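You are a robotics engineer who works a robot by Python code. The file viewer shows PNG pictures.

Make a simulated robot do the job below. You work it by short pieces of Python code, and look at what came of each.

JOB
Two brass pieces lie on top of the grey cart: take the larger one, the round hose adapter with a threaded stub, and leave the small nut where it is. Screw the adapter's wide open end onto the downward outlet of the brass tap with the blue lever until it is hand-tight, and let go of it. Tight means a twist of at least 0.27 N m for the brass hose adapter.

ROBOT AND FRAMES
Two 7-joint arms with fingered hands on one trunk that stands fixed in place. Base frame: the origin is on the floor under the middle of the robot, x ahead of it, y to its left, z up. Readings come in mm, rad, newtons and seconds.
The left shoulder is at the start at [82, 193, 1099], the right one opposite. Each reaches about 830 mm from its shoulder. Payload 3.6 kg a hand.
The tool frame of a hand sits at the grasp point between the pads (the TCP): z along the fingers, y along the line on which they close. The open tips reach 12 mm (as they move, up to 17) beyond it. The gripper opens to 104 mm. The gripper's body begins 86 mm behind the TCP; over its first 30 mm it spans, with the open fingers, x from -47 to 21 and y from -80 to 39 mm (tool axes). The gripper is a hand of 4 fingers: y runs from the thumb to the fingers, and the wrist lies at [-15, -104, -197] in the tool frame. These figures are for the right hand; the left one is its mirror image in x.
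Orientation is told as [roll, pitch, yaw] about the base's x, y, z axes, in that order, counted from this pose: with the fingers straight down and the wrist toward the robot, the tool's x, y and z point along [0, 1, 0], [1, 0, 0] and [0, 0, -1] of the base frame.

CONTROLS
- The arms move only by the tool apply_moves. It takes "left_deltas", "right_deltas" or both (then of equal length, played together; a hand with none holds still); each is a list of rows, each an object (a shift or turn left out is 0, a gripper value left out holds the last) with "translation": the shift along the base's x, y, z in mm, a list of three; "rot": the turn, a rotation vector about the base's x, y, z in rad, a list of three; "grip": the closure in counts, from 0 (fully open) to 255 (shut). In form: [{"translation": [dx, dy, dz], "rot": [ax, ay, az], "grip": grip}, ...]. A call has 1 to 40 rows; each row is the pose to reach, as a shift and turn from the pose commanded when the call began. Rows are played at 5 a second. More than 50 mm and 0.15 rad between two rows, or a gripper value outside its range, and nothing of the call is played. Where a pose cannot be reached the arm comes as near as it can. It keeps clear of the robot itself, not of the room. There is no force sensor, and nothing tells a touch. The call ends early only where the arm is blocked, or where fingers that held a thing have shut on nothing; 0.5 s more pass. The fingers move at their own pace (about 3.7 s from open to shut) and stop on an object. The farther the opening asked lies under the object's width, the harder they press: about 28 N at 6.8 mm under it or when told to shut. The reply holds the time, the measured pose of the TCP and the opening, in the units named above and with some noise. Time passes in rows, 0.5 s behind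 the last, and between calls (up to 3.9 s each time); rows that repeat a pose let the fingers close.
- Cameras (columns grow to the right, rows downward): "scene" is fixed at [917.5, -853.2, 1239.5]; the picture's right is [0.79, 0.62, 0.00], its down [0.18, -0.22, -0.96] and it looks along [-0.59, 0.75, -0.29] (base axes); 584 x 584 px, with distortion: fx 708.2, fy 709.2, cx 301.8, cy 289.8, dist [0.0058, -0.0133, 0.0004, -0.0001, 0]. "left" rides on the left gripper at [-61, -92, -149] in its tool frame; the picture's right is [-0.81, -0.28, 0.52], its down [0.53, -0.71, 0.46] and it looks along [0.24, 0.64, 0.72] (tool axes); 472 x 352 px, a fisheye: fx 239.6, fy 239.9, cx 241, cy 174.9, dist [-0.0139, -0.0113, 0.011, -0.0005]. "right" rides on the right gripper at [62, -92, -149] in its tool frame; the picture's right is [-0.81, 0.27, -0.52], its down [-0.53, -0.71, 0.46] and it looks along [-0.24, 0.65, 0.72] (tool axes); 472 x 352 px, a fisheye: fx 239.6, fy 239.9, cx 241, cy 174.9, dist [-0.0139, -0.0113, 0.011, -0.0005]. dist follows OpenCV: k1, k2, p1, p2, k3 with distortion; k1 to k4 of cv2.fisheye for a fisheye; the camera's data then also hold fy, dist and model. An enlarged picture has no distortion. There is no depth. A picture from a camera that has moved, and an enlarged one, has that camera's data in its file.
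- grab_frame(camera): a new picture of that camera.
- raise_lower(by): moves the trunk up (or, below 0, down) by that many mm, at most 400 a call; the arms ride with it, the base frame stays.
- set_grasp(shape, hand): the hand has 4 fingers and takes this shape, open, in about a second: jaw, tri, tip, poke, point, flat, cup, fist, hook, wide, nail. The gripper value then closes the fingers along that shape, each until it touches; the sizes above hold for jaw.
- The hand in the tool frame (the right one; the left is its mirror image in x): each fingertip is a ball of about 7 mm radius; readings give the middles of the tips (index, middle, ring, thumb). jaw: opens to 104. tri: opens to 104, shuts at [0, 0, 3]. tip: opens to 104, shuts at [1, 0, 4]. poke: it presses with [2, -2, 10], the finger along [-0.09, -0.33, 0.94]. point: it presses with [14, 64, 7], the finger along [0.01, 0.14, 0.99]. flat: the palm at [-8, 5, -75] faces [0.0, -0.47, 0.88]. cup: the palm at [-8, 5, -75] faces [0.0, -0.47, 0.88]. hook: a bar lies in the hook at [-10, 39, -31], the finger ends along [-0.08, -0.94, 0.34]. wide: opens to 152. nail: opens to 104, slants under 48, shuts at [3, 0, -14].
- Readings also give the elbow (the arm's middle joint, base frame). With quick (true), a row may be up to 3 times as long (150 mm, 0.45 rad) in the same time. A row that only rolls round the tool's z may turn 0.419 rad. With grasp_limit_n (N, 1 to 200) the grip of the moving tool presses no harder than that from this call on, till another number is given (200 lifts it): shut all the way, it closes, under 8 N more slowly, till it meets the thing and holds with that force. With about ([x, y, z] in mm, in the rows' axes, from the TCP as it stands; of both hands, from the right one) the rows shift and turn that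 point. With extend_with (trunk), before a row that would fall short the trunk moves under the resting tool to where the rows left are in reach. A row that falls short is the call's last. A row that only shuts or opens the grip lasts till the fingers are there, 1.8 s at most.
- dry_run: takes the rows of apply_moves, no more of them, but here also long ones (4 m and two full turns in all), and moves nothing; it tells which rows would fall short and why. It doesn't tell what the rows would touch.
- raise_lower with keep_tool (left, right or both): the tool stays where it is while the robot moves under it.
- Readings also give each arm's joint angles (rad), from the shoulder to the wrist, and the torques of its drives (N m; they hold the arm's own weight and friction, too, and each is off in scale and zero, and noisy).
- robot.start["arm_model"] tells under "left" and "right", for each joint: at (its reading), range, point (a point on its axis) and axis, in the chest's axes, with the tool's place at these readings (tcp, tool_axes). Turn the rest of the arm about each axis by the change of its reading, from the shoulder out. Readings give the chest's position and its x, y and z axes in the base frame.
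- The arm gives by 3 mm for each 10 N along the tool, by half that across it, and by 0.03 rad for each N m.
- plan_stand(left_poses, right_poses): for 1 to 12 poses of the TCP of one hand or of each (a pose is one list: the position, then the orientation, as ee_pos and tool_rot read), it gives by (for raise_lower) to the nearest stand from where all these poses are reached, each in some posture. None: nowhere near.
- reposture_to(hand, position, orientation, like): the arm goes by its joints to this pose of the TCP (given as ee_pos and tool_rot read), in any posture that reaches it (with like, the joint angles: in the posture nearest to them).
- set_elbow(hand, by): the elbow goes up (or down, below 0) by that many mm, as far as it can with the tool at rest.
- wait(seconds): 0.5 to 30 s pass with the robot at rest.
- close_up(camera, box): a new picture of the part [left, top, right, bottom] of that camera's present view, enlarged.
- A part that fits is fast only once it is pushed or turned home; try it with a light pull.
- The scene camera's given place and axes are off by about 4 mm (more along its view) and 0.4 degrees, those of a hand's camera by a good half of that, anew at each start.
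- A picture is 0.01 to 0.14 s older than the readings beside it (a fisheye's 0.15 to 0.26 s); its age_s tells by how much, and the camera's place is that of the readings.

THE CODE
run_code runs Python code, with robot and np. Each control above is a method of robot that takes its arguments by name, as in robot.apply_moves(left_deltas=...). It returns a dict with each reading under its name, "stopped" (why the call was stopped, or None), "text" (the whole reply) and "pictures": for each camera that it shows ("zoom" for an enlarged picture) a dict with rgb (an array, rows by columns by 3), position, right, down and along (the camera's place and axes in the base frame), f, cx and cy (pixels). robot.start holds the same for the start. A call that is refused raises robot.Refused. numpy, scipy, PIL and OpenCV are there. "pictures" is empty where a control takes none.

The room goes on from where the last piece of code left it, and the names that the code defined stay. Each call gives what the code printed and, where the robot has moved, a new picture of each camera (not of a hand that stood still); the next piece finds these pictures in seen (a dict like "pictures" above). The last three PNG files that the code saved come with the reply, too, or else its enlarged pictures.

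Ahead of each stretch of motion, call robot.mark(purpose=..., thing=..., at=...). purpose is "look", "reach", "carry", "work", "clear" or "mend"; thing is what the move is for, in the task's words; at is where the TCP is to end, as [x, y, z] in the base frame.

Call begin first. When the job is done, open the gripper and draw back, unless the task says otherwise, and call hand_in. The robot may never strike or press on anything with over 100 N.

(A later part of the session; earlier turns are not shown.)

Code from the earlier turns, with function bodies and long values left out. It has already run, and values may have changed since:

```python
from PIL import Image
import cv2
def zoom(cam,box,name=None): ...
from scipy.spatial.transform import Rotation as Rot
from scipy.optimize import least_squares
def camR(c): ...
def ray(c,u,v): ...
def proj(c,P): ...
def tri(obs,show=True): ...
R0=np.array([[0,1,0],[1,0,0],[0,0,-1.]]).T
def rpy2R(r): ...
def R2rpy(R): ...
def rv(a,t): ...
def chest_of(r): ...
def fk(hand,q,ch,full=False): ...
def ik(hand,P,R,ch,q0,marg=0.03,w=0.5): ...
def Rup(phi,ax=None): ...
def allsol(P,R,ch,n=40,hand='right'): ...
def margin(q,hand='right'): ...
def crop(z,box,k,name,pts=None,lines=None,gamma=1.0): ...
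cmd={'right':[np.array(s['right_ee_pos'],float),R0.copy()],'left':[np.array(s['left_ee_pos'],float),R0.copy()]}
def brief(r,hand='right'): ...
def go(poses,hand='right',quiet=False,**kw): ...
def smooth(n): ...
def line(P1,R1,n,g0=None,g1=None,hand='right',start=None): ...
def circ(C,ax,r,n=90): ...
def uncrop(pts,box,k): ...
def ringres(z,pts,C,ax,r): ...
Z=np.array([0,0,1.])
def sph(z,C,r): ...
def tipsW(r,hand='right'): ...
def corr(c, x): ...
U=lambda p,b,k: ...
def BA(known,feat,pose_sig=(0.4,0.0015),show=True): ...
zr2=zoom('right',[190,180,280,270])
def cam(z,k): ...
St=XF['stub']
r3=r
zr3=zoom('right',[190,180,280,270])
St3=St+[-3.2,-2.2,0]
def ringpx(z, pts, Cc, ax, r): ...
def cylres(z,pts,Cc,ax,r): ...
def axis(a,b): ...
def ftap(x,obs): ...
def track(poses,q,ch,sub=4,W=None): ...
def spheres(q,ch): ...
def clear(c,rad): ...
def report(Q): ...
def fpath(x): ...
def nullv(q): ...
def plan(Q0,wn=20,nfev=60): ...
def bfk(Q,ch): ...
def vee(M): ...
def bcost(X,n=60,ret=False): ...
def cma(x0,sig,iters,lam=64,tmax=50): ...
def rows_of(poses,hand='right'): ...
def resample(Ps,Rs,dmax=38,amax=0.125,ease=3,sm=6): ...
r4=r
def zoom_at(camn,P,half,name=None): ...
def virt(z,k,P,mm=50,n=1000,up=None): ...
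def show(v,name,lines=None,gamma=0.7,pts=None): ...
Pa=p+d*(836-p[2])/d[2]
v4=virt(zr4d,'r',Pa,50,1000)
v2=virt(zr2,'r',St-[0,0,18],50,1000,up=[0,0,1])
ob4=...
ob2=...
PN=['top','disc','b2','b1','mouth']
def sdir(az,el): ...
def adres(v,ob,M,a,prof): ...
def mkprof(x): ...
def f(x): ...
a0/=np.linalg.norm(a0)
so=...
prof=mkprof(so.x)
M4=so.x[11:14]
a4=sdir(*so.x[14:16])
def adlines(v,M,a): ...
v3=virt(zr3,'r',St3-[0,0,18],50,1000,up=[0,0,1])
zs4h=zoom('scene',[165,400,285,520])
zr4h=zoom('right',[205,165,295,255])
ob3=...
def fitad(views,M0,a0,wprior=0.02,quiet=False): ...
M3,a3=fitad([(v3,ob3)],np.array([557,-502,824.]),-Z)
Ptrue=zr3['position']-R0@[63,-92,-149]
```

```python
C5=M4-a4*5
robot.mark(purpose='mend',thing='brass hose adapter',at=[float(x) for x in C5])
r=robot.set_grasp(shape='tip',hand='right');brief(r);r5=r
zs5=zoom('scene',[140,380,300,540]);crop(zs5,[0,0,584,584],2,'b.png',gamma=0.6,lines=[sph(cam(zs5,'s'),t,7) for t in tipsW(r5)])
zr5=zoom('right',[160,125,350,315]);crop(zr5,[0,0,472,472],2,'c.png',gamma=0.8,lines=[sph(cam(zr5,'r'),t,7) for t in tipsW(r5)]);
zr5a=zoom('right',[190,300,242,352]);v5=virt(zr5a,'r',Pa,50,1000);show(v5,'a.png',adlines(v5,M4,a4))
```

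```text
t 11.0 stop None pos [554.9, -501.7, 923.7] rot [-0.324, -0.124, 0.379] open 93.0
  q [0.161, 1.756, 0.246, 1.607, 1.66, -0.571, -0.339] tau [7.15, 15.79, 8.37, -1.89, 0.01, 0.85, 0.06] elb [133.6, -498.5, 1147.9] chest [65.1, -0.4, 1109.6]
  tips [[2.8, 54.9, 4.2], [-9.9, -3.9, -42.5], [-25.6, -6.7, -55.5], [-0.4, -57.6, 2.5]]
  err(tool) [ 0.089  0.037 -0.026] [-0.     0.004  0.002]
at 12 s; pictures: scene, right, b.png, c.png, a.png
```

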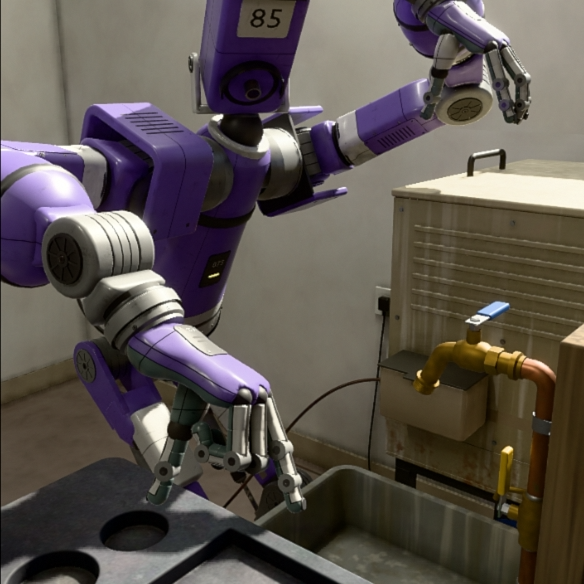

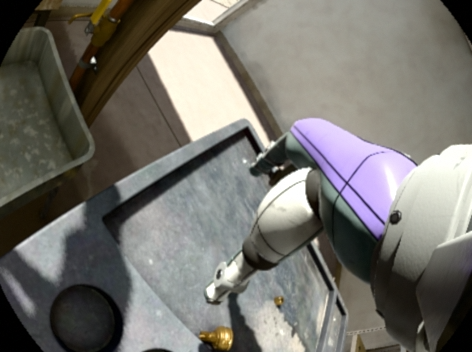

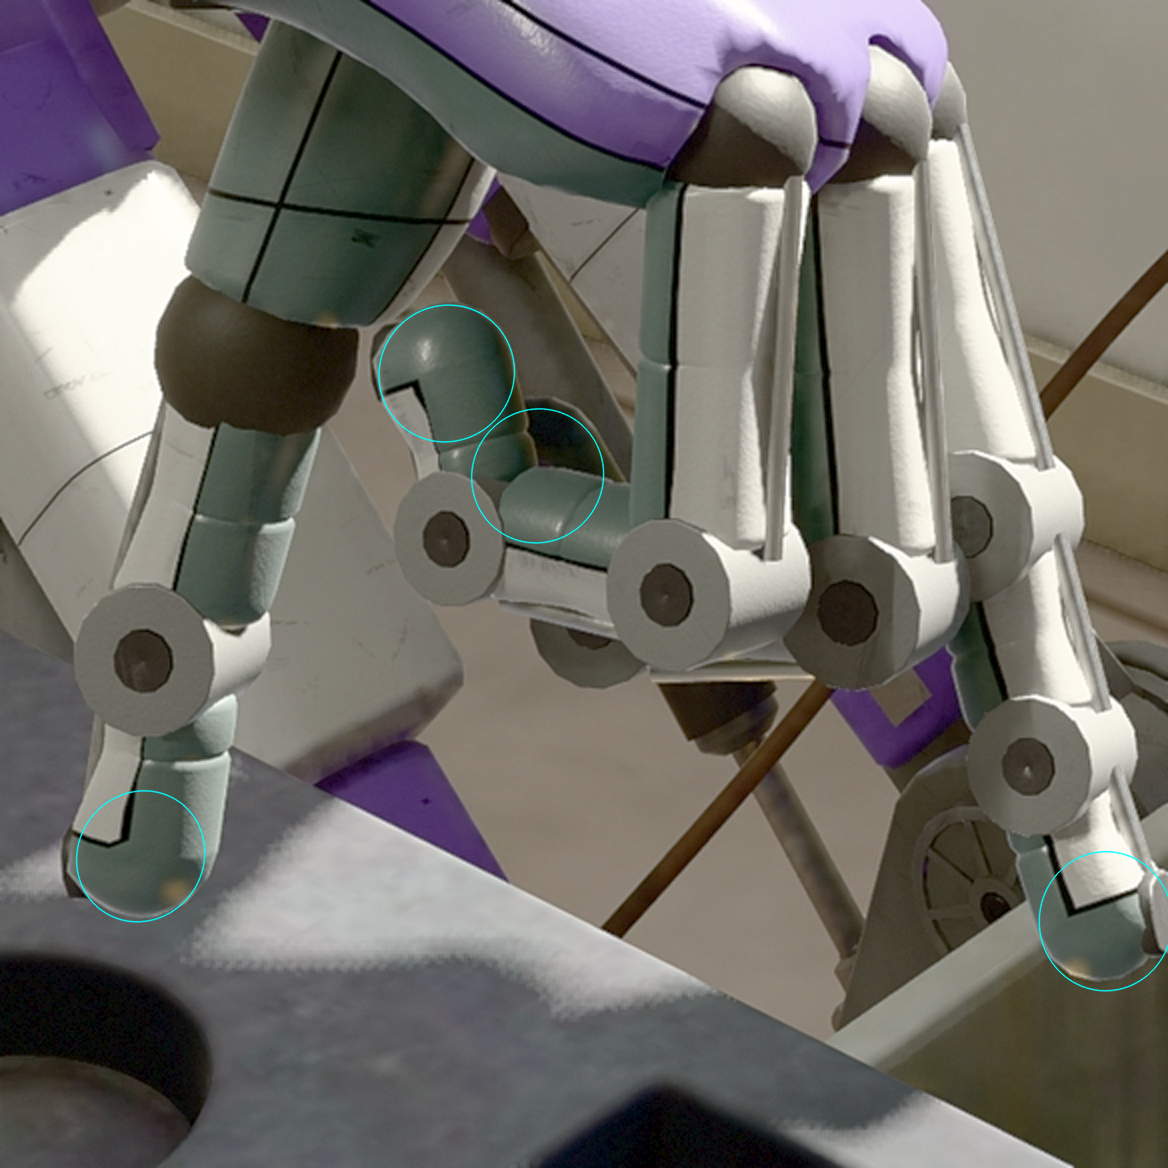

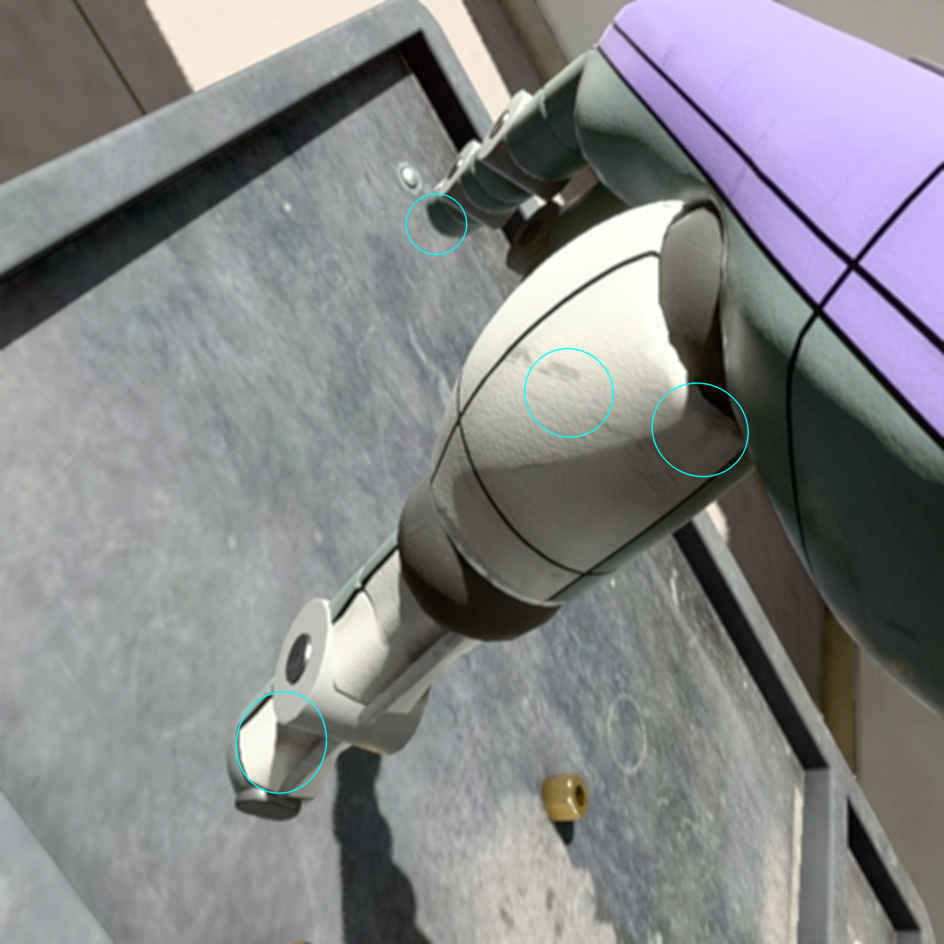

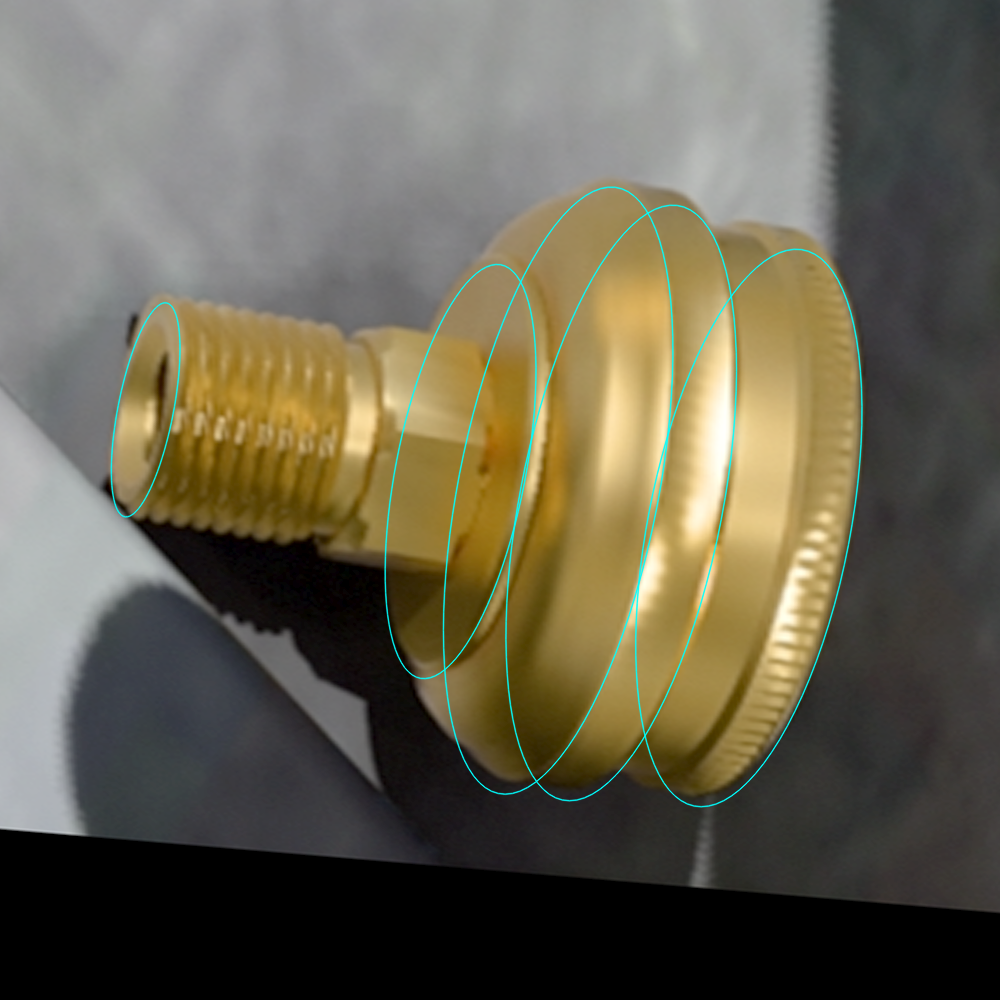

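```python
R5=rpy2R(r5['right_tool_rot']);P5=np.array(r5['right_ee_pos'])
for nm,uv,x in [('ringPIP',(667,595),-38),('ringMCP',(745,135),-36),('midPIP',(848,612),-19),('idxDIP',(1029,766),-4),('thumbIP',(143,660),-8)]:
    p,d=ray(cam(zs5,'s'),uv[0]/2,uv[1]/2);p=R5.T@(p-P5);d=R5.T@d;print(nm,p+d*(x-p[0])/d[0])
PC=np.array([1,0.8,3.5])
def pickpose(M,a,eps=17,gam=72,h=5.3,up=1.0):
    hh=np.cross(Z,a);hh/=np.linalg.norm(hh);n=np.cross(a,hh)
    e=np.arcsin(np.sin(np.radians(eps))/n[2]);y=hh*np.cos(e)-n*np.sin(e);n2=np.cross(a,y)
    z=a*np.cos(np.radians(gam))-n2*np.sin(np.radians(gam));R=np.c_[np.cross(y,z),y,z]
    return M-a*h+n2*up-R@PC,R
Pp,Rp=pickpose(M4+[0.6,0.3,0],a4);print(Pp,Rp,R2rpy(Rp))
for nm,p in [('thumb',[0,-22,3]),('thumb open',[0,-26,3]),('idx open',[2,26,4]),('idxDIP',[11,32,-9]),('cam',[62,-92,-149]),('wrist',[-15,-104,-197])]: print(nm,Pp+Rp@p)
q5=np.array(r5['right_joint angles']);ch=chest_of(r5)
p1=line(Pp+[0,0,35],Rp,10);Q=track(p1+[(Pp,Rp)],q5,ch);report(Q[[4,9,10]])
def placepose(xy,yaw,lean=44,gam=72,gap=0.7):
    R=rv(Z,np.radians(yaw))@R0@rv([0,1,0],np.radians(lean));t=np.radians(gam-lean)
    return np.r_[xy,824+gap+5.3*np.cos(t)+14.4*np.sin(t)]-R@PC,R
for yaw in (20,0,-20,-40):
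    Pl,Rl=placepose([560,-540],yaw)
    Q2=track(line(Pl,Rl,14,start=[Pp,Rp]),Q[-1,:7],ch);print(yaw,Rl[:,2],Rl@Rp.T@a4,Rot.from_matrix(Rl@Rp.T).magnitude());report(Q2[[6,-1]])
```

```text
ringPIP [-38.     23.501 -35.874]
ringMCP [-36.     31.96  -81.463]
midPIP [-19.     35.275 -31.123]
idxDIP [ -4.     49.247 -12.969]
thumbIP [ -8.    -52.631 -20.628]
[ 519.763 -618.365  845.119] [[-0.43   0.901  0.053]
 [ 0.577  0.319 -0.752]
 [-0.695 -0.292 -0.657]] [-0.814  0.297  0.34 ]
thumb [ 500.091 -627.646  849.58 ]
thumb open [ 496.486 -628.923  850.75 ]
idx open [ 542.554 -611.919  833.5  ]
idxDIP [ 543.403 -595.037  834.03 ]
cam [ 402.247 -499.93   926.801]
wrist [ 421.95  -512.053 1015.355]
[ 0.15  1.82  0.14  1.59  1.38 -0.6  -0.28  0.  ] [ 537. -560.  902.] z [ 0.1 -0.5 -0.8] y [ 0.9  0.4 -0.1] elb [ 141. -495. 1160.] wr [ 420. -507. 1085.] cart 0 40
[ 0.02  1.88  0.11  1.56  1.04 -0.61 -0.14  0.  ] [ 520. -618.  880.] z [ 0.1 -0.8 -0.7] y [ 0.9  0.3 -0.3] elb [ 157. -490. 1166.] wr [ 422. -512. 1051.] cart 1 17
[-0.15  1.88  0.18  1.53  0.93 -0.55 -0.01  0.  ] [ 520. -618.  845.] z [ 0.1 -0.8 -0.7] y [ 0.9  0.3 -0.3] elb [ 169. -489. 1155.] wr [ 422. -512. 1016.] cart 1 -18
20 [-0.238  0.653 -0.719] [ 0.161 -0.441 -0.883] 1.6019074354856244
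[-0.77  2.05  0.78  0.69  2.56 -1.03 -1.12  0.  ] [ 540. -581.  842.] z [-0.1 -0.1 -1. ] y [ 0.9  0.4 -0.1] elb [ 245. -460. 1115.] wr [ 477. -621. 1052.] cart 0 -20
[-1.12  2.09  1.23  0.39  2.83 -1.47 -0.88 77.54] [ 526. -499.  863.] z [-0.2  0.6 -0.8] y [ 1.   0.3 -0. ] elb [ 259. -450. 1067.] wr [ 461. -651. 1015.] cart 0 2
0 [ 0.     0.695 -0.719] [-0.    -0.469 -0.883] 1.679296426218681
[-0.62  1.94  0.7   0.93  2.43 -0.81 -0.87  0.  ] [ 539. -581.  842.] z [-0.1 -0.  -1. ] y [ 1.   0.2 -0.1] elb [ 210. -478. 1126.] wr [ 455. -610. 1047.] cart 0 -20
[-1.12  1.97  1.26  0.59  2.83 -1.18 -0.65 43.33] [ 546. -523.  859.] z [ 0.   0.6 -0.8] y [ 1. -0. -0.] elb [ 226. -470. 1072.] wr [ 439. -654. 1005.] cart 0 -3
-20 [ 0.238  0.653 -0.719] [-0.161 -0.441 -0.883] 1.8063016398992413
[-0.46  1.85  0.58  1.14  2.21 -0.62 -0.55  0.  ] [ 539. -581.  842.] z [-0. -0. -1.] y [ 1.   0.1 -0. ] elb [ 181. -489. 1130.] wr [ 436. -593. 1040.] cart 0 -20
[-1.12  1.8   1.25  0.93  2.83 -0.77 -0.44 14.16] [ 556. -538.  846.] z [ 0.2  0.6 -0.7] y [ 0.9 -0.4 -0. ] elb [ 178. -491. 1078.] wr [ 409. -636.  983.] cart 0 -16
-40 [ 0.447  0.532 -0.719] [-0.302 -0.36  -0.883] 1.9726930996400152
[-0.28  1.79  0.42  1.32  1.82 -0.47 -0.06  0.  ] [ 539. -580.  842.] z [ 0.1 -0.1 -1. ] y [ 1.  -0.1  0.1] elb [ 160. -495. 1132.] wr [ 421. -569. 1031.] cart 0 -20
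[-0.65  1.67  0.72  1.3   2.72 -0.27 -0.09  0.  ] [ 557. -542.  838.] z [ 0.4  0.5 -0.7] y [ 0.8 -0.6 -0. ] elb [ 137. -502. 1096.] wr [ 382. -588.  969.] cart 0 -23
at 12 s; pictures: none, as the robot has not moved
```

```python
r=go(line(Pp+[0,0,30],Rp,11,0,150));r6=r
zr6=zoom_at('right',C5-a4*8,40);v6=virt(zr6,'r',M4-a4*14,60,1000);show(v6,'a.png',adlines(v6,M4,a4))
zr6w=zoom('right',[160,160,300,300]);crop(zr6w,[0,0,472,472],2,'c.png',gamma=0.8,lines=[sph(cam(zr6w,'r'),t,7) for t in tipsW(r6)]);
```

```text
t 17.1 stop None pos [520.6, -618.6, 874.7] rot [-0.815, 0.291, 0.34] open 41.0
  q [0.0, 1.881, 0.11, 1.552, 1.023, -0.592, -0.113] tau [7.66, 14.32, 7.28, -3.0, -0.52, 0.18, 0.1] elb [158.9, -490.3, 1164.9] chest [65.1, -0.4, 1109.5]
  tips [[0.8, 24.0, 4.1], [-8.7, -4.4, -48.2], [-25.4, -6.7, -56.5], [0.2, -27.6, 2.5]]
  err(tool) [-0.204  0.802  0.496] [-0.004 -0.001  0.004]
at 17 s; pictures: scene, right, a.png, c.png
```

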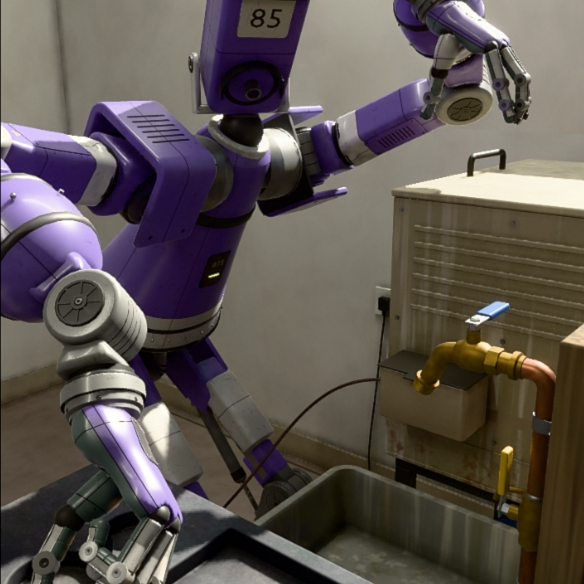

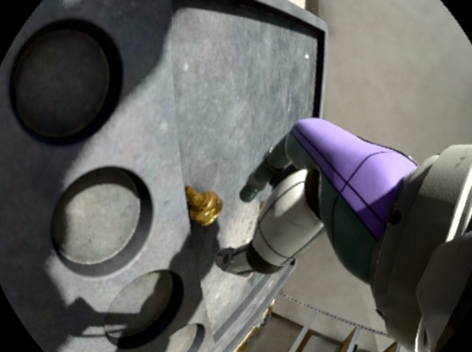

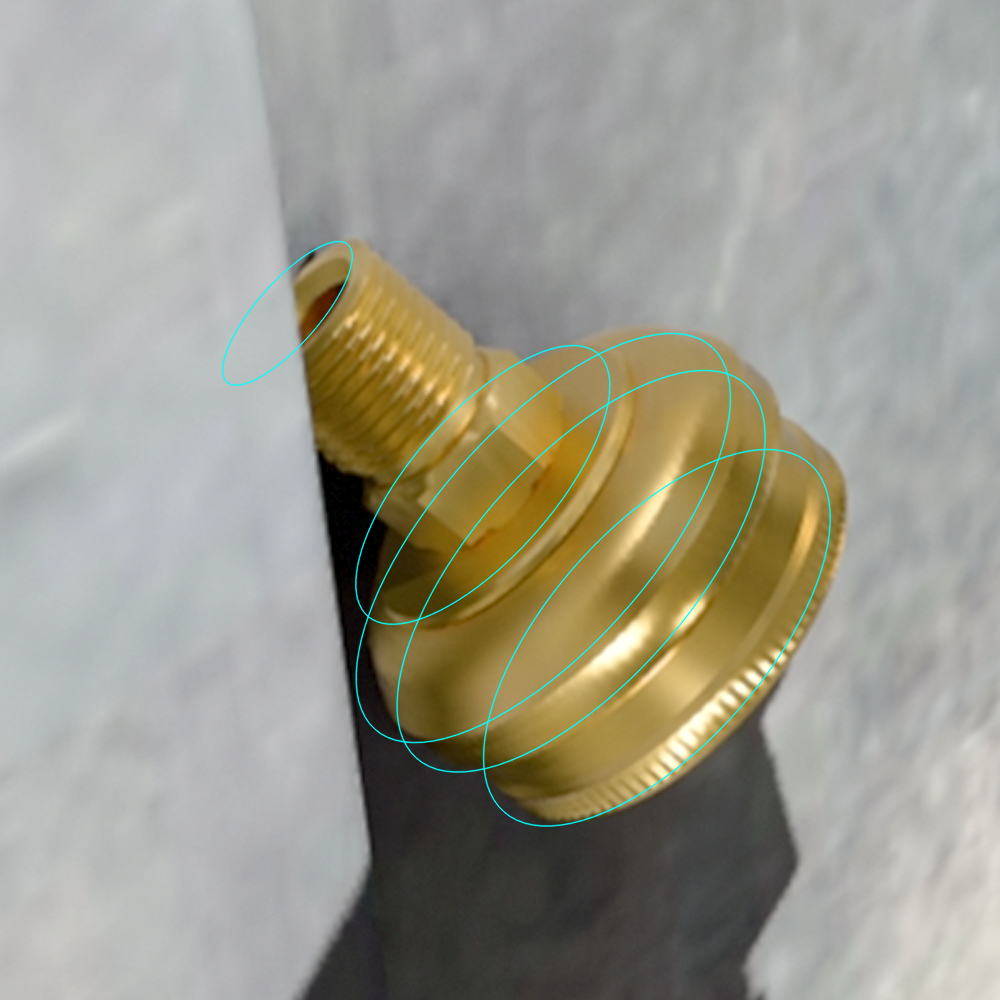

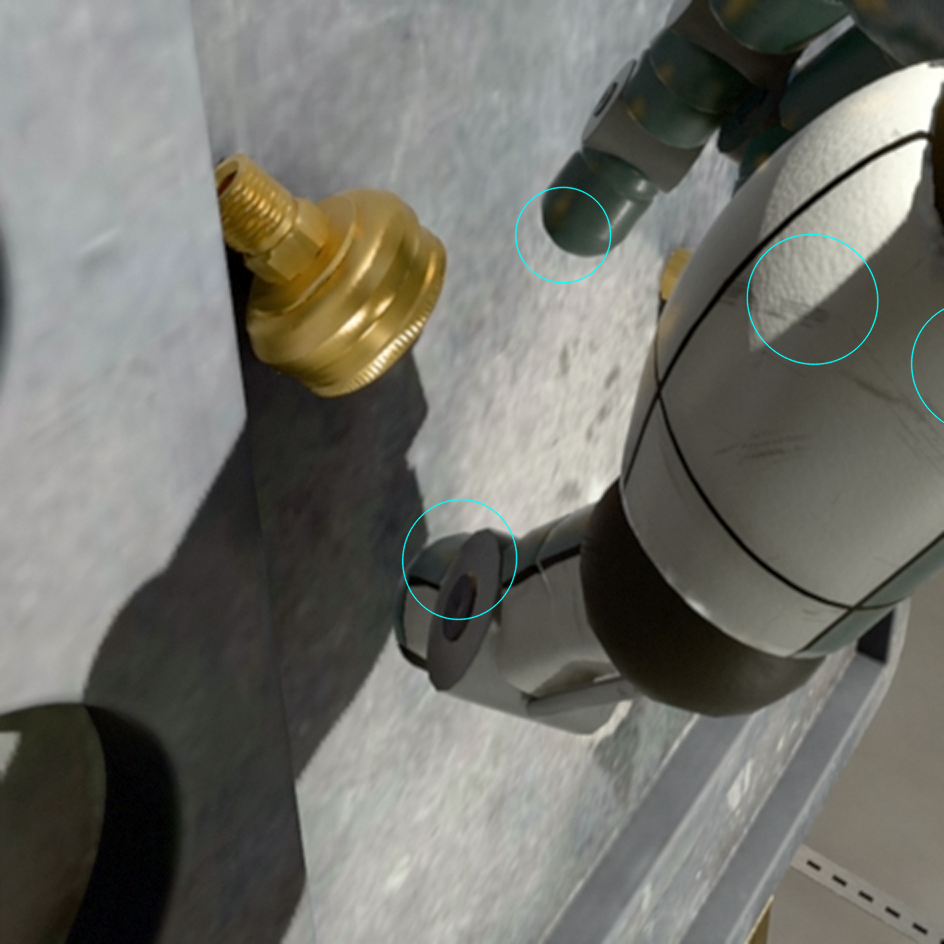

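```python
zr6=zoom_at('right',C5-a4*8,40);v6=virt(zr6,'r',M4-a4*14,60,1000);show(v6,'a.png')
zr6w=zoom('right',[160,160,300,300]);crop(zr6w,[0,0,472,472],2,'c.png',gamma=0.8,lines=[sph(cam(zr6w,'r'),t,7) for t in tipsW(r6)]);
print(zr6w['position'],Rp.T@(zr6w['position']-cmd['right'][0]))
```

```text
[ 402.7 -498.6  957.9] [  61.808  -91.488 -150.698]
at 17 s; pictures: a.png, c.png
```

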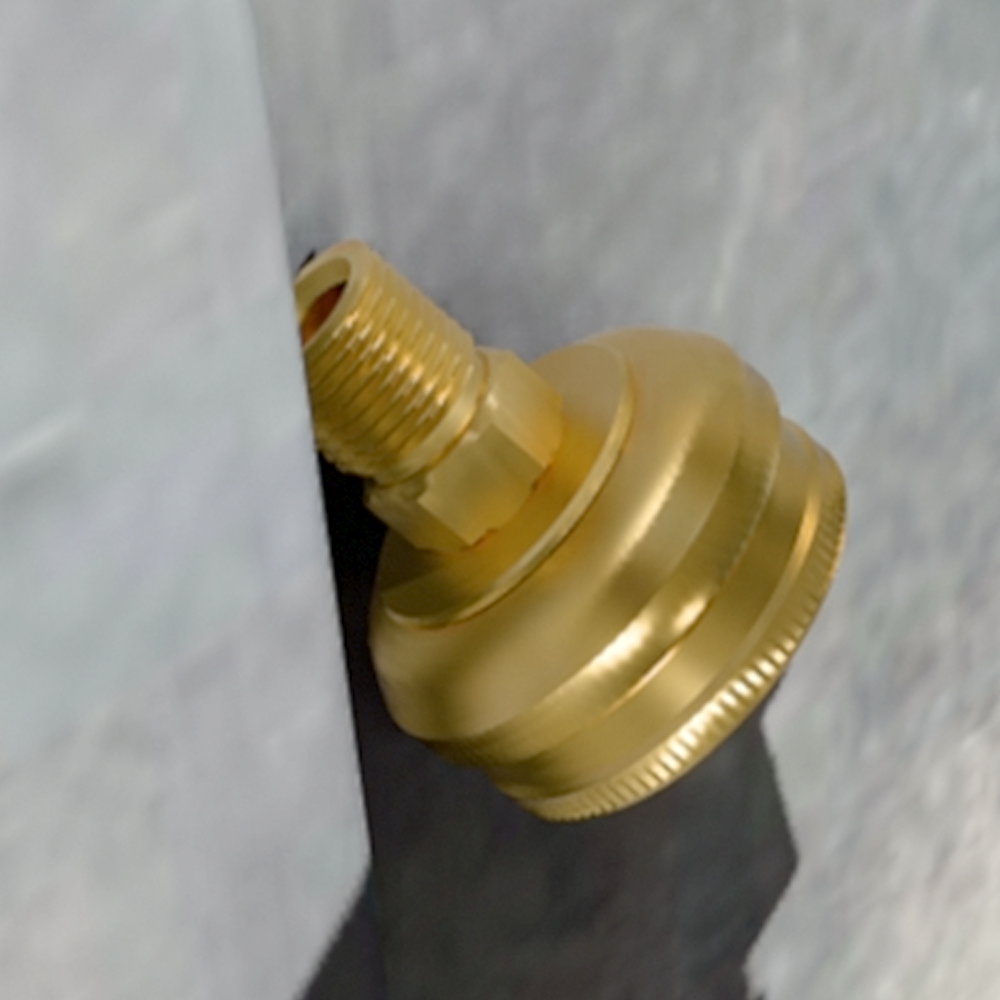

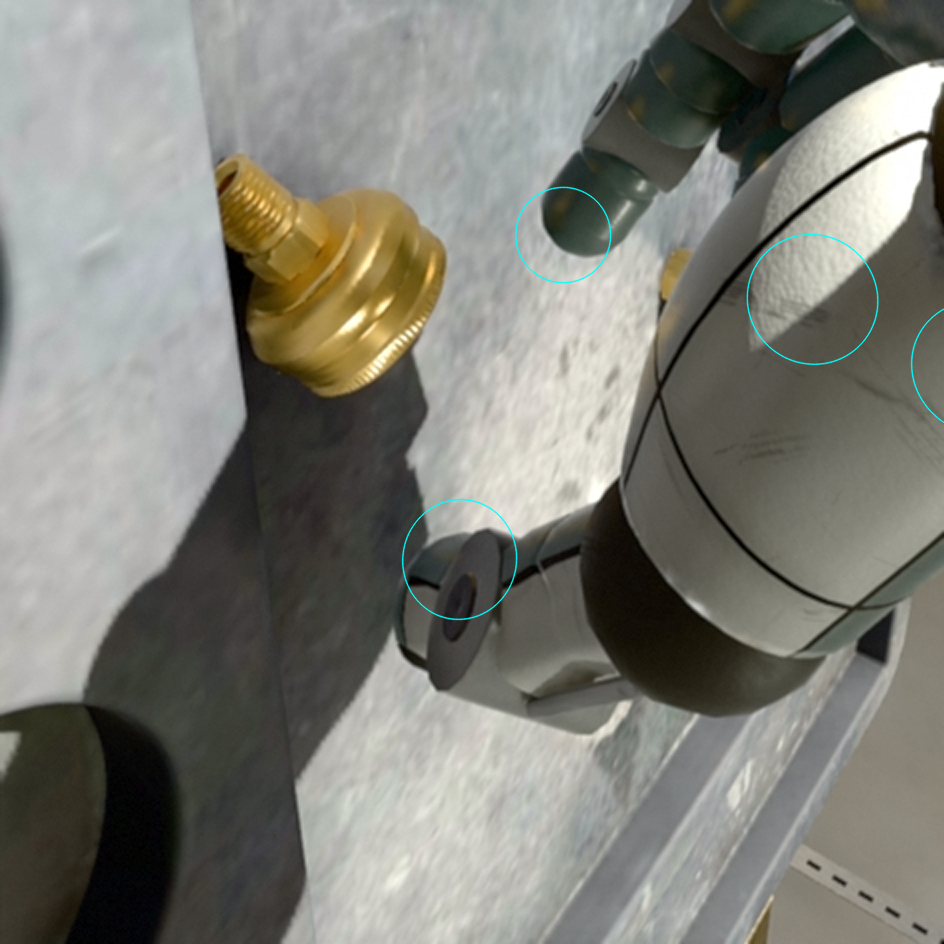

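```python
ob6={'top':[(296,275),(325,250),(352,240),(365,258),(352,295),(325,330)],
 'disc':[(540,360),(580,344),(615,352),(627,385),(608,450),(565,515),(505,575),(445,612),(400,618),(380,595),(390,540)],
 'b1':[(768,385),(781,420),(772,480),(745,555),(690,635),(620,700),(540,752),(480,770)],
 'mouth':[(835,462),(846,500),(838,560),(800,645),(740,720),(670,780),(600,816),(555,821)]}
M6,a6=fitad([(v6,ob6)],M4,a4,wprior=0.1)
for n in PN: print(n,'lowest',circ(M6-a6*prof[n][0],a6,prof[n][1])[:,2].min().round(1),'xmin',circ(M6-a6*prof[n][0],a6,prof[n][1])[:,0].min().round(1))
for v,uvs in [(v6,[(247,0),(371,855)]),(v4,[(0,390),(445,865)])]:
  for uv in uvs:
    p,d=ray(v,*uv);print('wall edge',p+d*(839.3-p[2])/d[2],p+d*(837-p[2])/d[2])
Pp,Rp=pickpose(M6,a6);print(Pp,R2rpy(Rp))
q6=np.array(r6['right_joint angles']);qp=track([(Pp,Rp)],q6,ch)[-1,:7]
def arc(Pa_,Ra,Pb,Rb,hgt=30):
    w=Rot.from_matrix(Rb@Ra.T).as_rotvec();Ps=[Pa_,Pa_+[3,0,14]];Rs=[Ra,Ra]
    for t in np.linspace(0.1,0.9,9): Ps.append(Pa_+(Pb-Pa_)*t+[0,0,14+hgt*np.sin(np.pi*t)]);Rs.append(Rot.from_rotvec(w*t).as_matrix()@Ra)
    return resample(Ps+[Pb+[0,0,12]],Rs+[Rb],dmax=14,amax=0.135,ease=2)
for xy in ([565,-540],[565,-600]):
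  for yaw in (-45,-60,-75):
    Pl,Rl=placepose(xy,yaw,lean=47);pp=arc(Pp,Rp,Pl,Rl,15)
    Q2=track(pp+[(Pl,Rl)],qp,ch);print(xy,yaw,len(pp),'maxdq',np.abs(np.diff(Q2[:,:7],axis=0)).max().round(2),'minq6',np.abs(Q2[:,5]).min().round(2),Q2[:,7].max().round(1));report(Q2[[-1]])
```

```text
M [ 523.066 -625.243  844.176] a [ 0.429 -0.768  0.476] rms 0.111 sd [0.185 0.167 0.177 0.005 0.004]
top lowest 824.3 xmin 504.5
disc lowest 827.5 xmin 506.9
b2 lowest 825.6 xmin 504.6
b1 lowest 827.4 xmin 506.3
mouth lowest 831.5 xmin 510.1
wall edge [ 499.64  -573.357  839.3  ] [ 501.553 -574.838  837.   ]
wall edge [ 500.417 -630.584  839.3  ] [ 502.344 -633.157  837.   ]
wall edge [ 498.778 -584.483  839.3  ] [ 499.77  -586.181  837.   ]
wall edge [ 498.813 -623.116  839.3  ] [ 499.806 -625.267  837.   ]
[ 520.347 -618.762  845.675] [-0.835  0.297  0.344]
[565, -540] -45 18 maxdq 0.19 minq6 0.17 0.0
[-0.66  1.66  0.72  1.35  2.74 -0.17 -0.05  0.  ] [ 562. -542.  837.] z [ 0.5  0.5 -0.7] y [ 0.7 -0.7 -0. ] elb [ 133. -502. 1094.] wr [ 379. -577.  961.] cart 0 -24
[565, -540] -60 20 maxdq 0.29 minq6 0.27 0.0
[-0.31  1.63  0.38  1.57  0.43 -0.27  2.4   0.  ] [ 562. -541.  837.] z [ 0.6  0.4 -0.7] y [ 0.5 -0.9 -0. ] elb [ 121. -504. 1096.] wr [ 376. -528.  961.] cart 0 -24
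[565, -540] -75 21 maxdq 0.23 minq6 0.56 0.0
[-0.38  1.68  0.44  1.7   0.28 -0.63  2.75  0.  ] [ 562. -540.  837.] z [ 0.7  0.2 -0.7] y [ 0.3 -1.  -0. ] elb [ 135. -502. 1104.] wr [ 385. -479.  961.] cart 0 -24
[565, -600] -45 18 maxdq 0.27 minq6 0.38 7.2
[-1.12  1.71  1.21  1.06  2.83 -0.38 -0.17  7.21] [ 562. -599.  841.] z [ 0.5  0.5 -0.7] y [ 0.7 -0.7 -0. ] elb [ 150. -498. 1080.] wr [ 380. -633.  968.] cart 0 -20
[565, -600] -60 20 maxdq 0.23 minq6 0.06 0.0
[-0.5   1.68  0.51  1.31  1.18 -0.06  1.69  0.01] [ 562. -601.  837.] z [ 0.6  0.4 -0.7] y [ 0.5 -0.9 -0. ] elb [ 137. -501. 1100.] wr [ 376. -588.  961.] cart 0 -24
[565, -600] -75 21 maxdq 0.23 minq6 0.43 0.0
[-0.47  1.67  0.52  1.49  0.37 -0.43  2.63  0.  ] [ 562. -600.  837.] z [ 0.7  0.2 -0.7] y [ 0.3 -1.  -0. ] elb [ 135. -502. 1100.] wr [ 385. -539.  961.] cart 0 -24
at 17 s; pictures: none, as the robot has not moved
```

```python
r=go(line(Pp,Rp,5,146,146));r7=r
def handpic(r,name='c.png',box=[185,170,295,280],extra=None):
    z=zoom('right',box);c=cam(z,'r');crop(z,[0,0,472,472],2,name,gamma=0.75,lines=[sph(c,t,7) for t in tipsW(r)[[0,1,3]]]+(extra(c) if extra else []));return z
zr7=handpic(r7,extra=lambda c:adlines(c,M6,a6))
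for t in tipsW(r7)[[0,3]]:
    d=t-M6;h=-d@a6;print(t,'h',h.round(1),'radial',np.linalg.norm(d+h*a6).round(1))
```

```text
t 18.4 stop None pos [520.4, -618.7, 847.2] rot [-0.833, 0.294, 0.341] open 44.3
  q [-0.143, 1.873, 0.178, 1.541, 0.88, -0.553, 0.016] tau [8.05, 12.8, 7.08, -3.29, -0.5, 0.24, 0.08] elb [169.3, -489.1, 1153.0] chest [65.0, -0.4, 1109.6]
  tips [[0.0, 29.6, 4.0], [-8.4, -4.6, -46.4], [-25.1, -7.3, -55.1], [-0.5, -30.2, 3.6]]
  err(tool) [-1.069 -0.378 -1.024] [-0.     0.002  0.004]
[ 547.354 -612.276  836.047] h 3.4 radial 28.5
[ 493.603 -631.393  853.988] h 3.3 radial 31.5
at 18 s; pictures: scene, right, c.png
```

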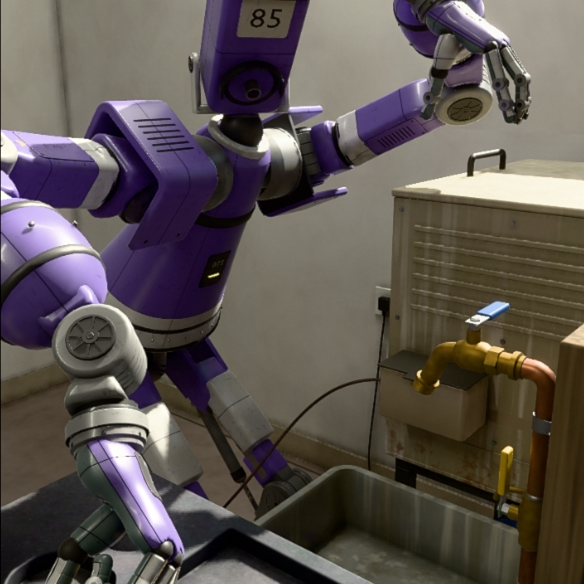

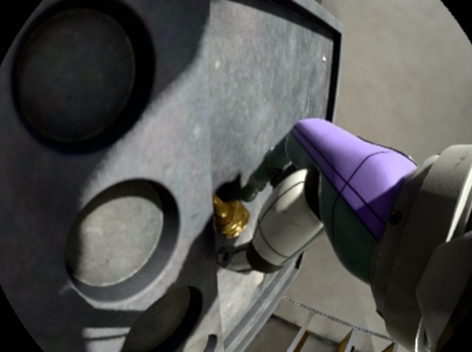

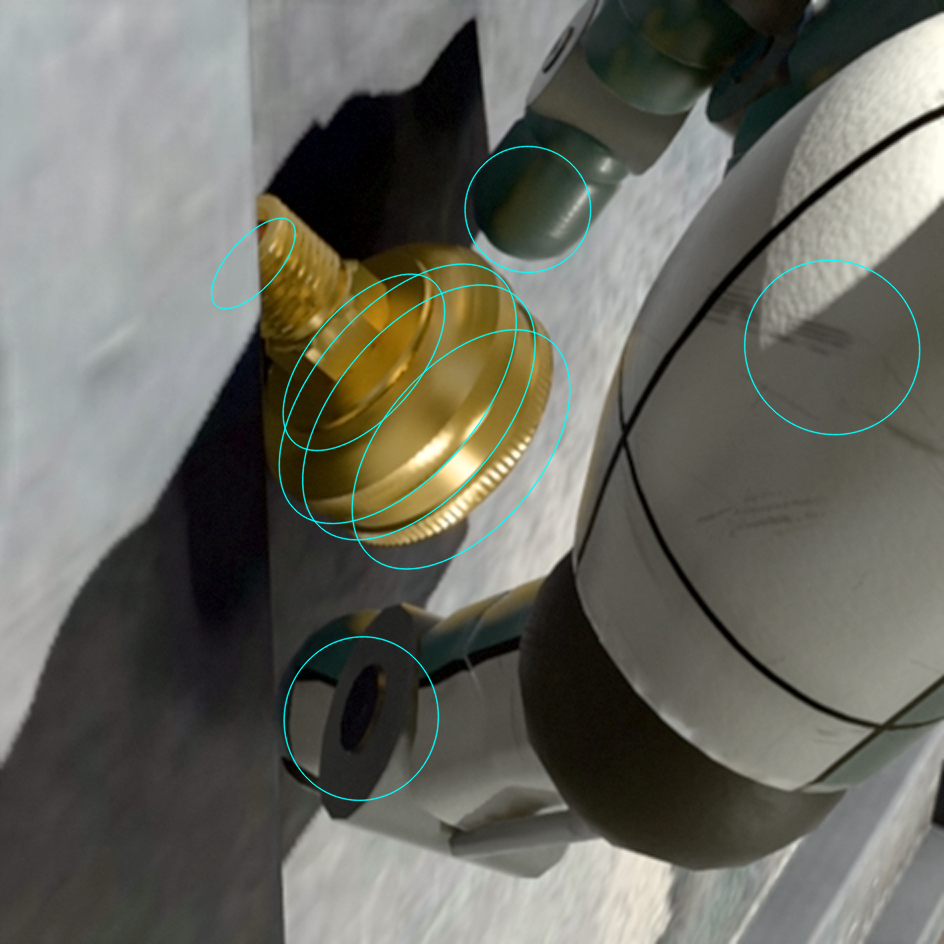

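```python
zr7=handpic(r7,extra=lambda c:adlines(c,M6,a6));print(zr7['position'],Rp.T@(zr7['position']-cmd['right'][0]),zr7['along'],zr6w['along'],zr7['right'],zr6w['right'])
def flat(z,k,zh,x0=470,x1=600,y0=-680,y1=-550,sc=6):
    c=cam(z,k);X,Y=np.meshgrid(np.arange(x0,x1,1/sc),np.arange(y1,y0,-1/sc));uv=proj(c,np.c_[X.ravel(),Y.ravel(),np.full(X.size,zh)]).reshape(*X.shape,2).astype(np.float32)
    return cv2.remap(np.ascontiguousarray(z['rgb']),uv[...,0],uv[...,1],cv2.INTER_CUBIC)
Image.fromarray(np.hstack([flat(zr6w,'r',839.5),flat(zr7,'r',839.5)])).save('a.png')
```

```text
[ 402.3 -497.3  925.3] [  62.279  -90.45  -151.553] [ 0.731 -0.485 -0.479] [ 0.726 -0.48  -0.492] [0.562 0.031 0.826] [0.565 0.008 0.825]
at 18 s; pictures: c.png, a.png
```

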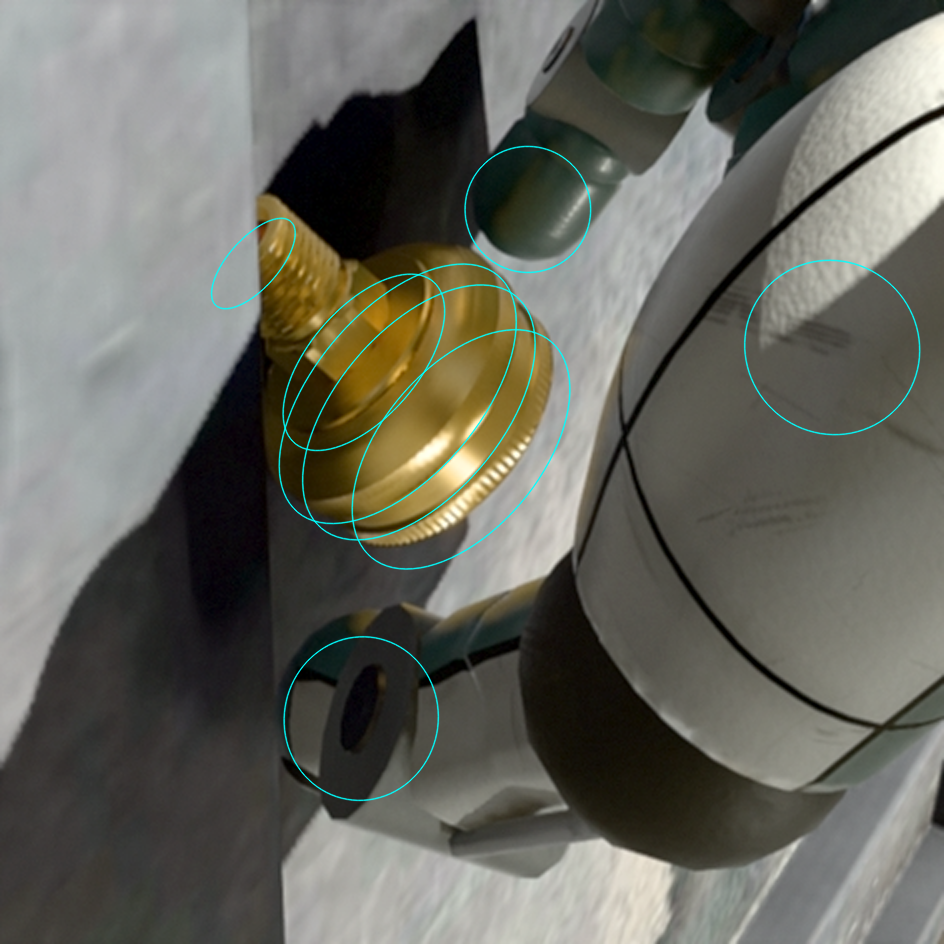

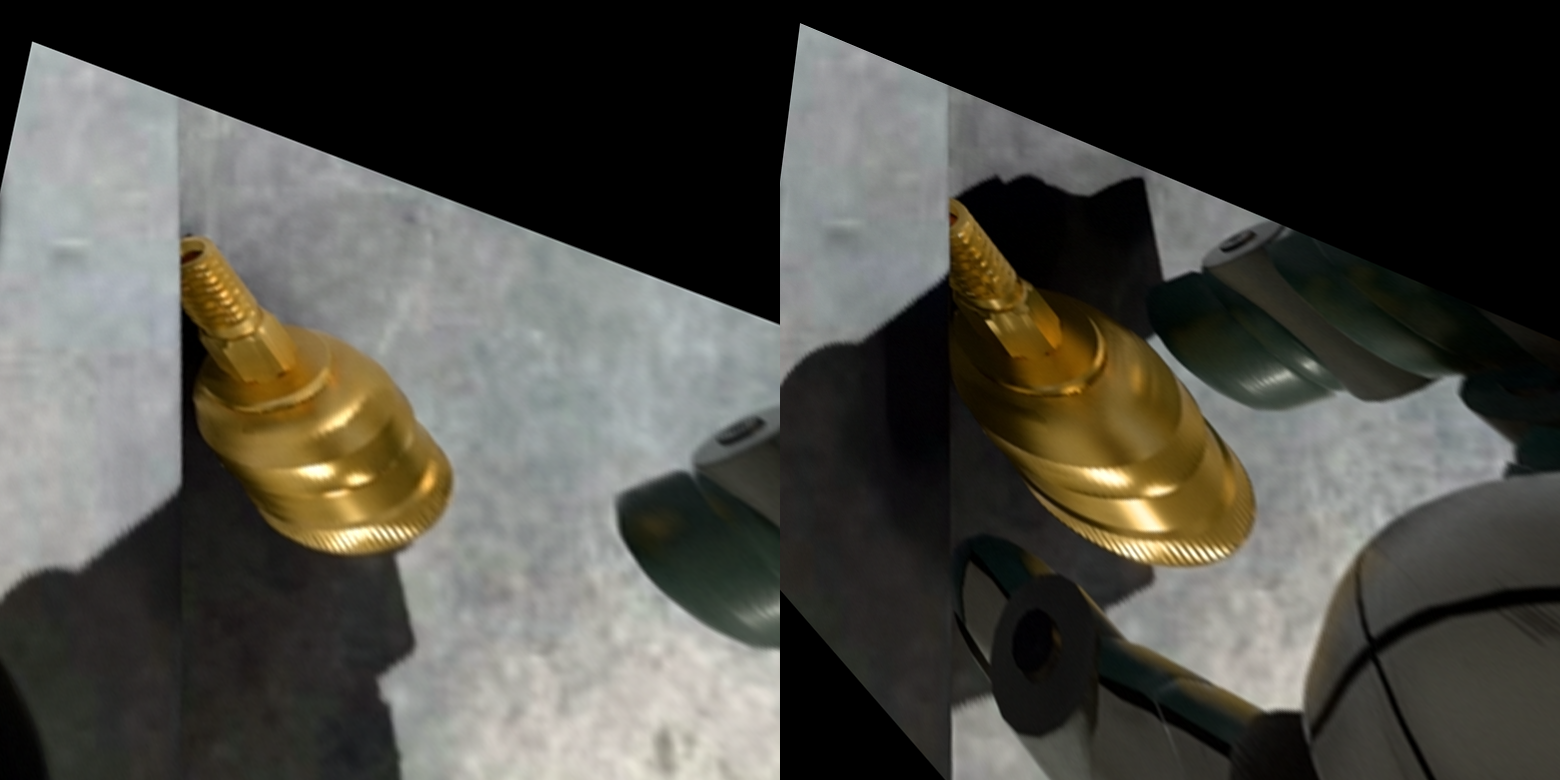

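```python
Pp2=Pp+[-0.9,1.0,-1.7]
r=go([(Pp2,Rp,150),(Pp2,Rp,255)],grasp_limit_n=5);r8=r
zr8=handpic(r8,extra=lambda c:adlines(c,M6,a6))
for t in tipsW(r8)[[0,3]]:
    d=t-M6;h=-d@a6;print(t,'h',h.round(1),'radial',np.linalg.norm(d+h*a6).round(1))
```

```text
t 20.1 stop None pos [519.2, -616.2, 844.9] rot [-0.834, 0.295, 0.343] open 26.7
  q [-0.143, 1.869, 0.178, 1.548, 0.869, -0.557, 0.023] tau [7.73, 13.54, 6.69, -2.74, -0.44, 0.04, 0.09] elb [169.0, -489.1, 1152.8] chest [65.1, -0.3, 1109.6]
  tips [[-0.1, 18.5, 4.3], [-9.1, -4.1, -50.9], [-25.5, -6.9, -59.7], [0.3, -19.5, 2.7]]
  err(tool) [ 0.324  0.011 -1.804] [-0.001  0.001  0.002]
[ 536.193 -613.585  836.828] h 6.8 radial 17.8
[ 501.676 -624.367  848.621] h 7.7 radial 20.5
at 20 s; pictures: scene, right, c.png
```

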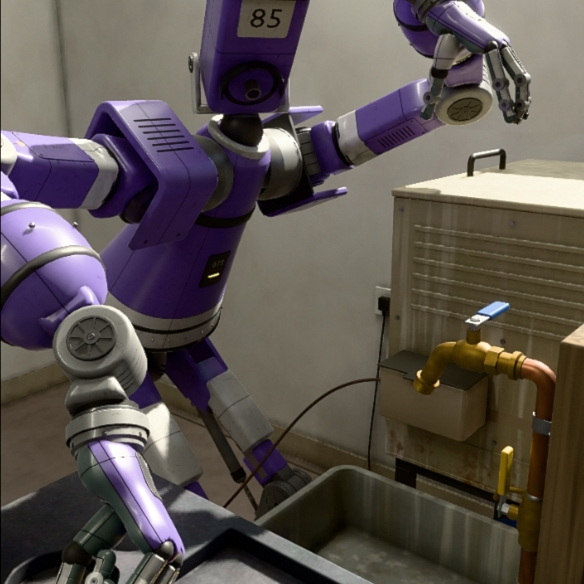

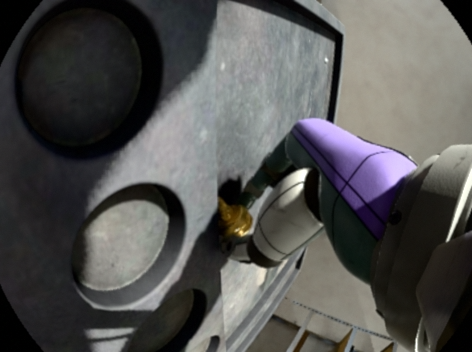

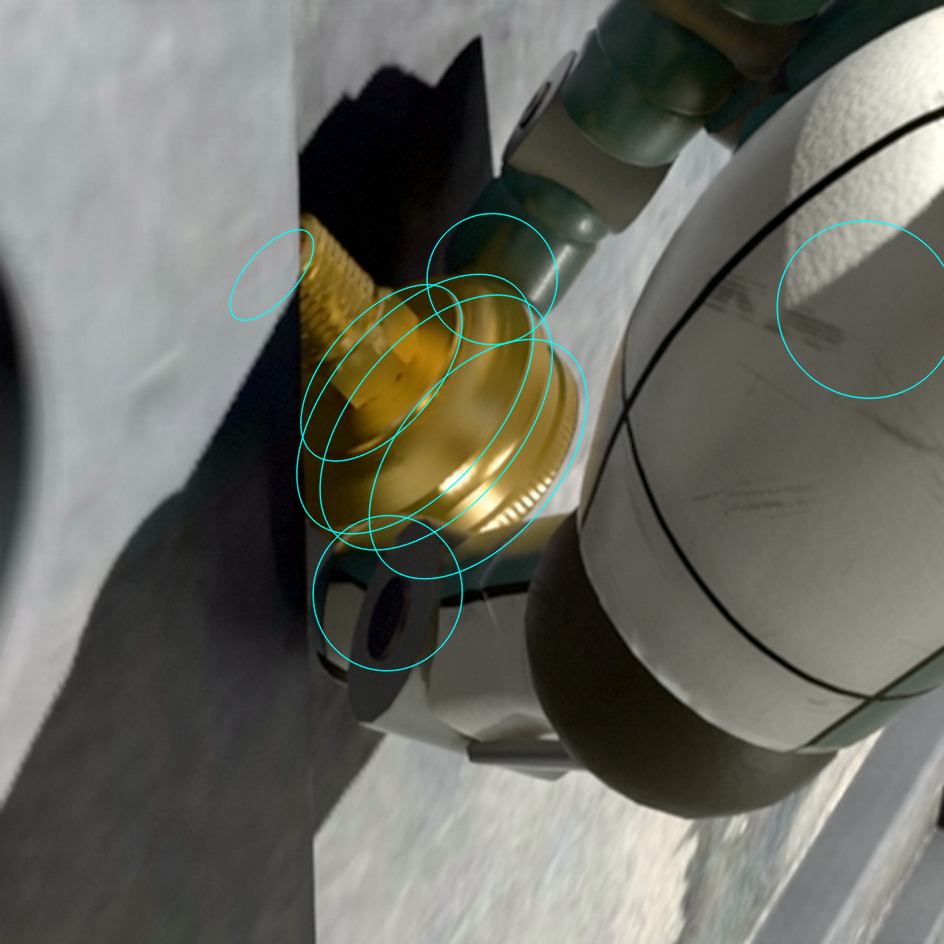

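```python
r=go([(Pp2+[0.3,0,1],Rp),(Pp2+[1.5,0,6],Rp),(Pp2+[3,0,12],Rp),(Pp2+[3.5,0,14],Rp)]);r9=r
zr9=handpic(r9)
zr9a=zoom('right',[200,185,270,255]);v9=virt(zr9a,'r',M6-a6*12+[3.5,0,14],55,1000);show(v9,'a.png',gamma=0.55)
```

```text
t 21.3 stop None pos [523.0, -617.4, 857.5] rot [-0.834, 0.295, 0.342] open 26.8
  q [-0.101, 1.883, 0.161, 1.546, 0.923, -0.567, -0.023] tau [7.63, 14.47, 7.31, -3.07, -0.63, 0.09, 0.08] elb [167.0, -489.5, 1161.4] chest [65.1, -0.4, 1109.5]
  tips [[-0.1, 18.5, 4.3], [-8.4, -3.4, -53.6], [-25.2, -6.4, -60.7], [0.3, -20.3, 2.1]]
  err(tool) [0.516 0.304 0.031] [-0.     0.001  0.002]
at 21 s; pictures: scene, right, c.png, a.png
```

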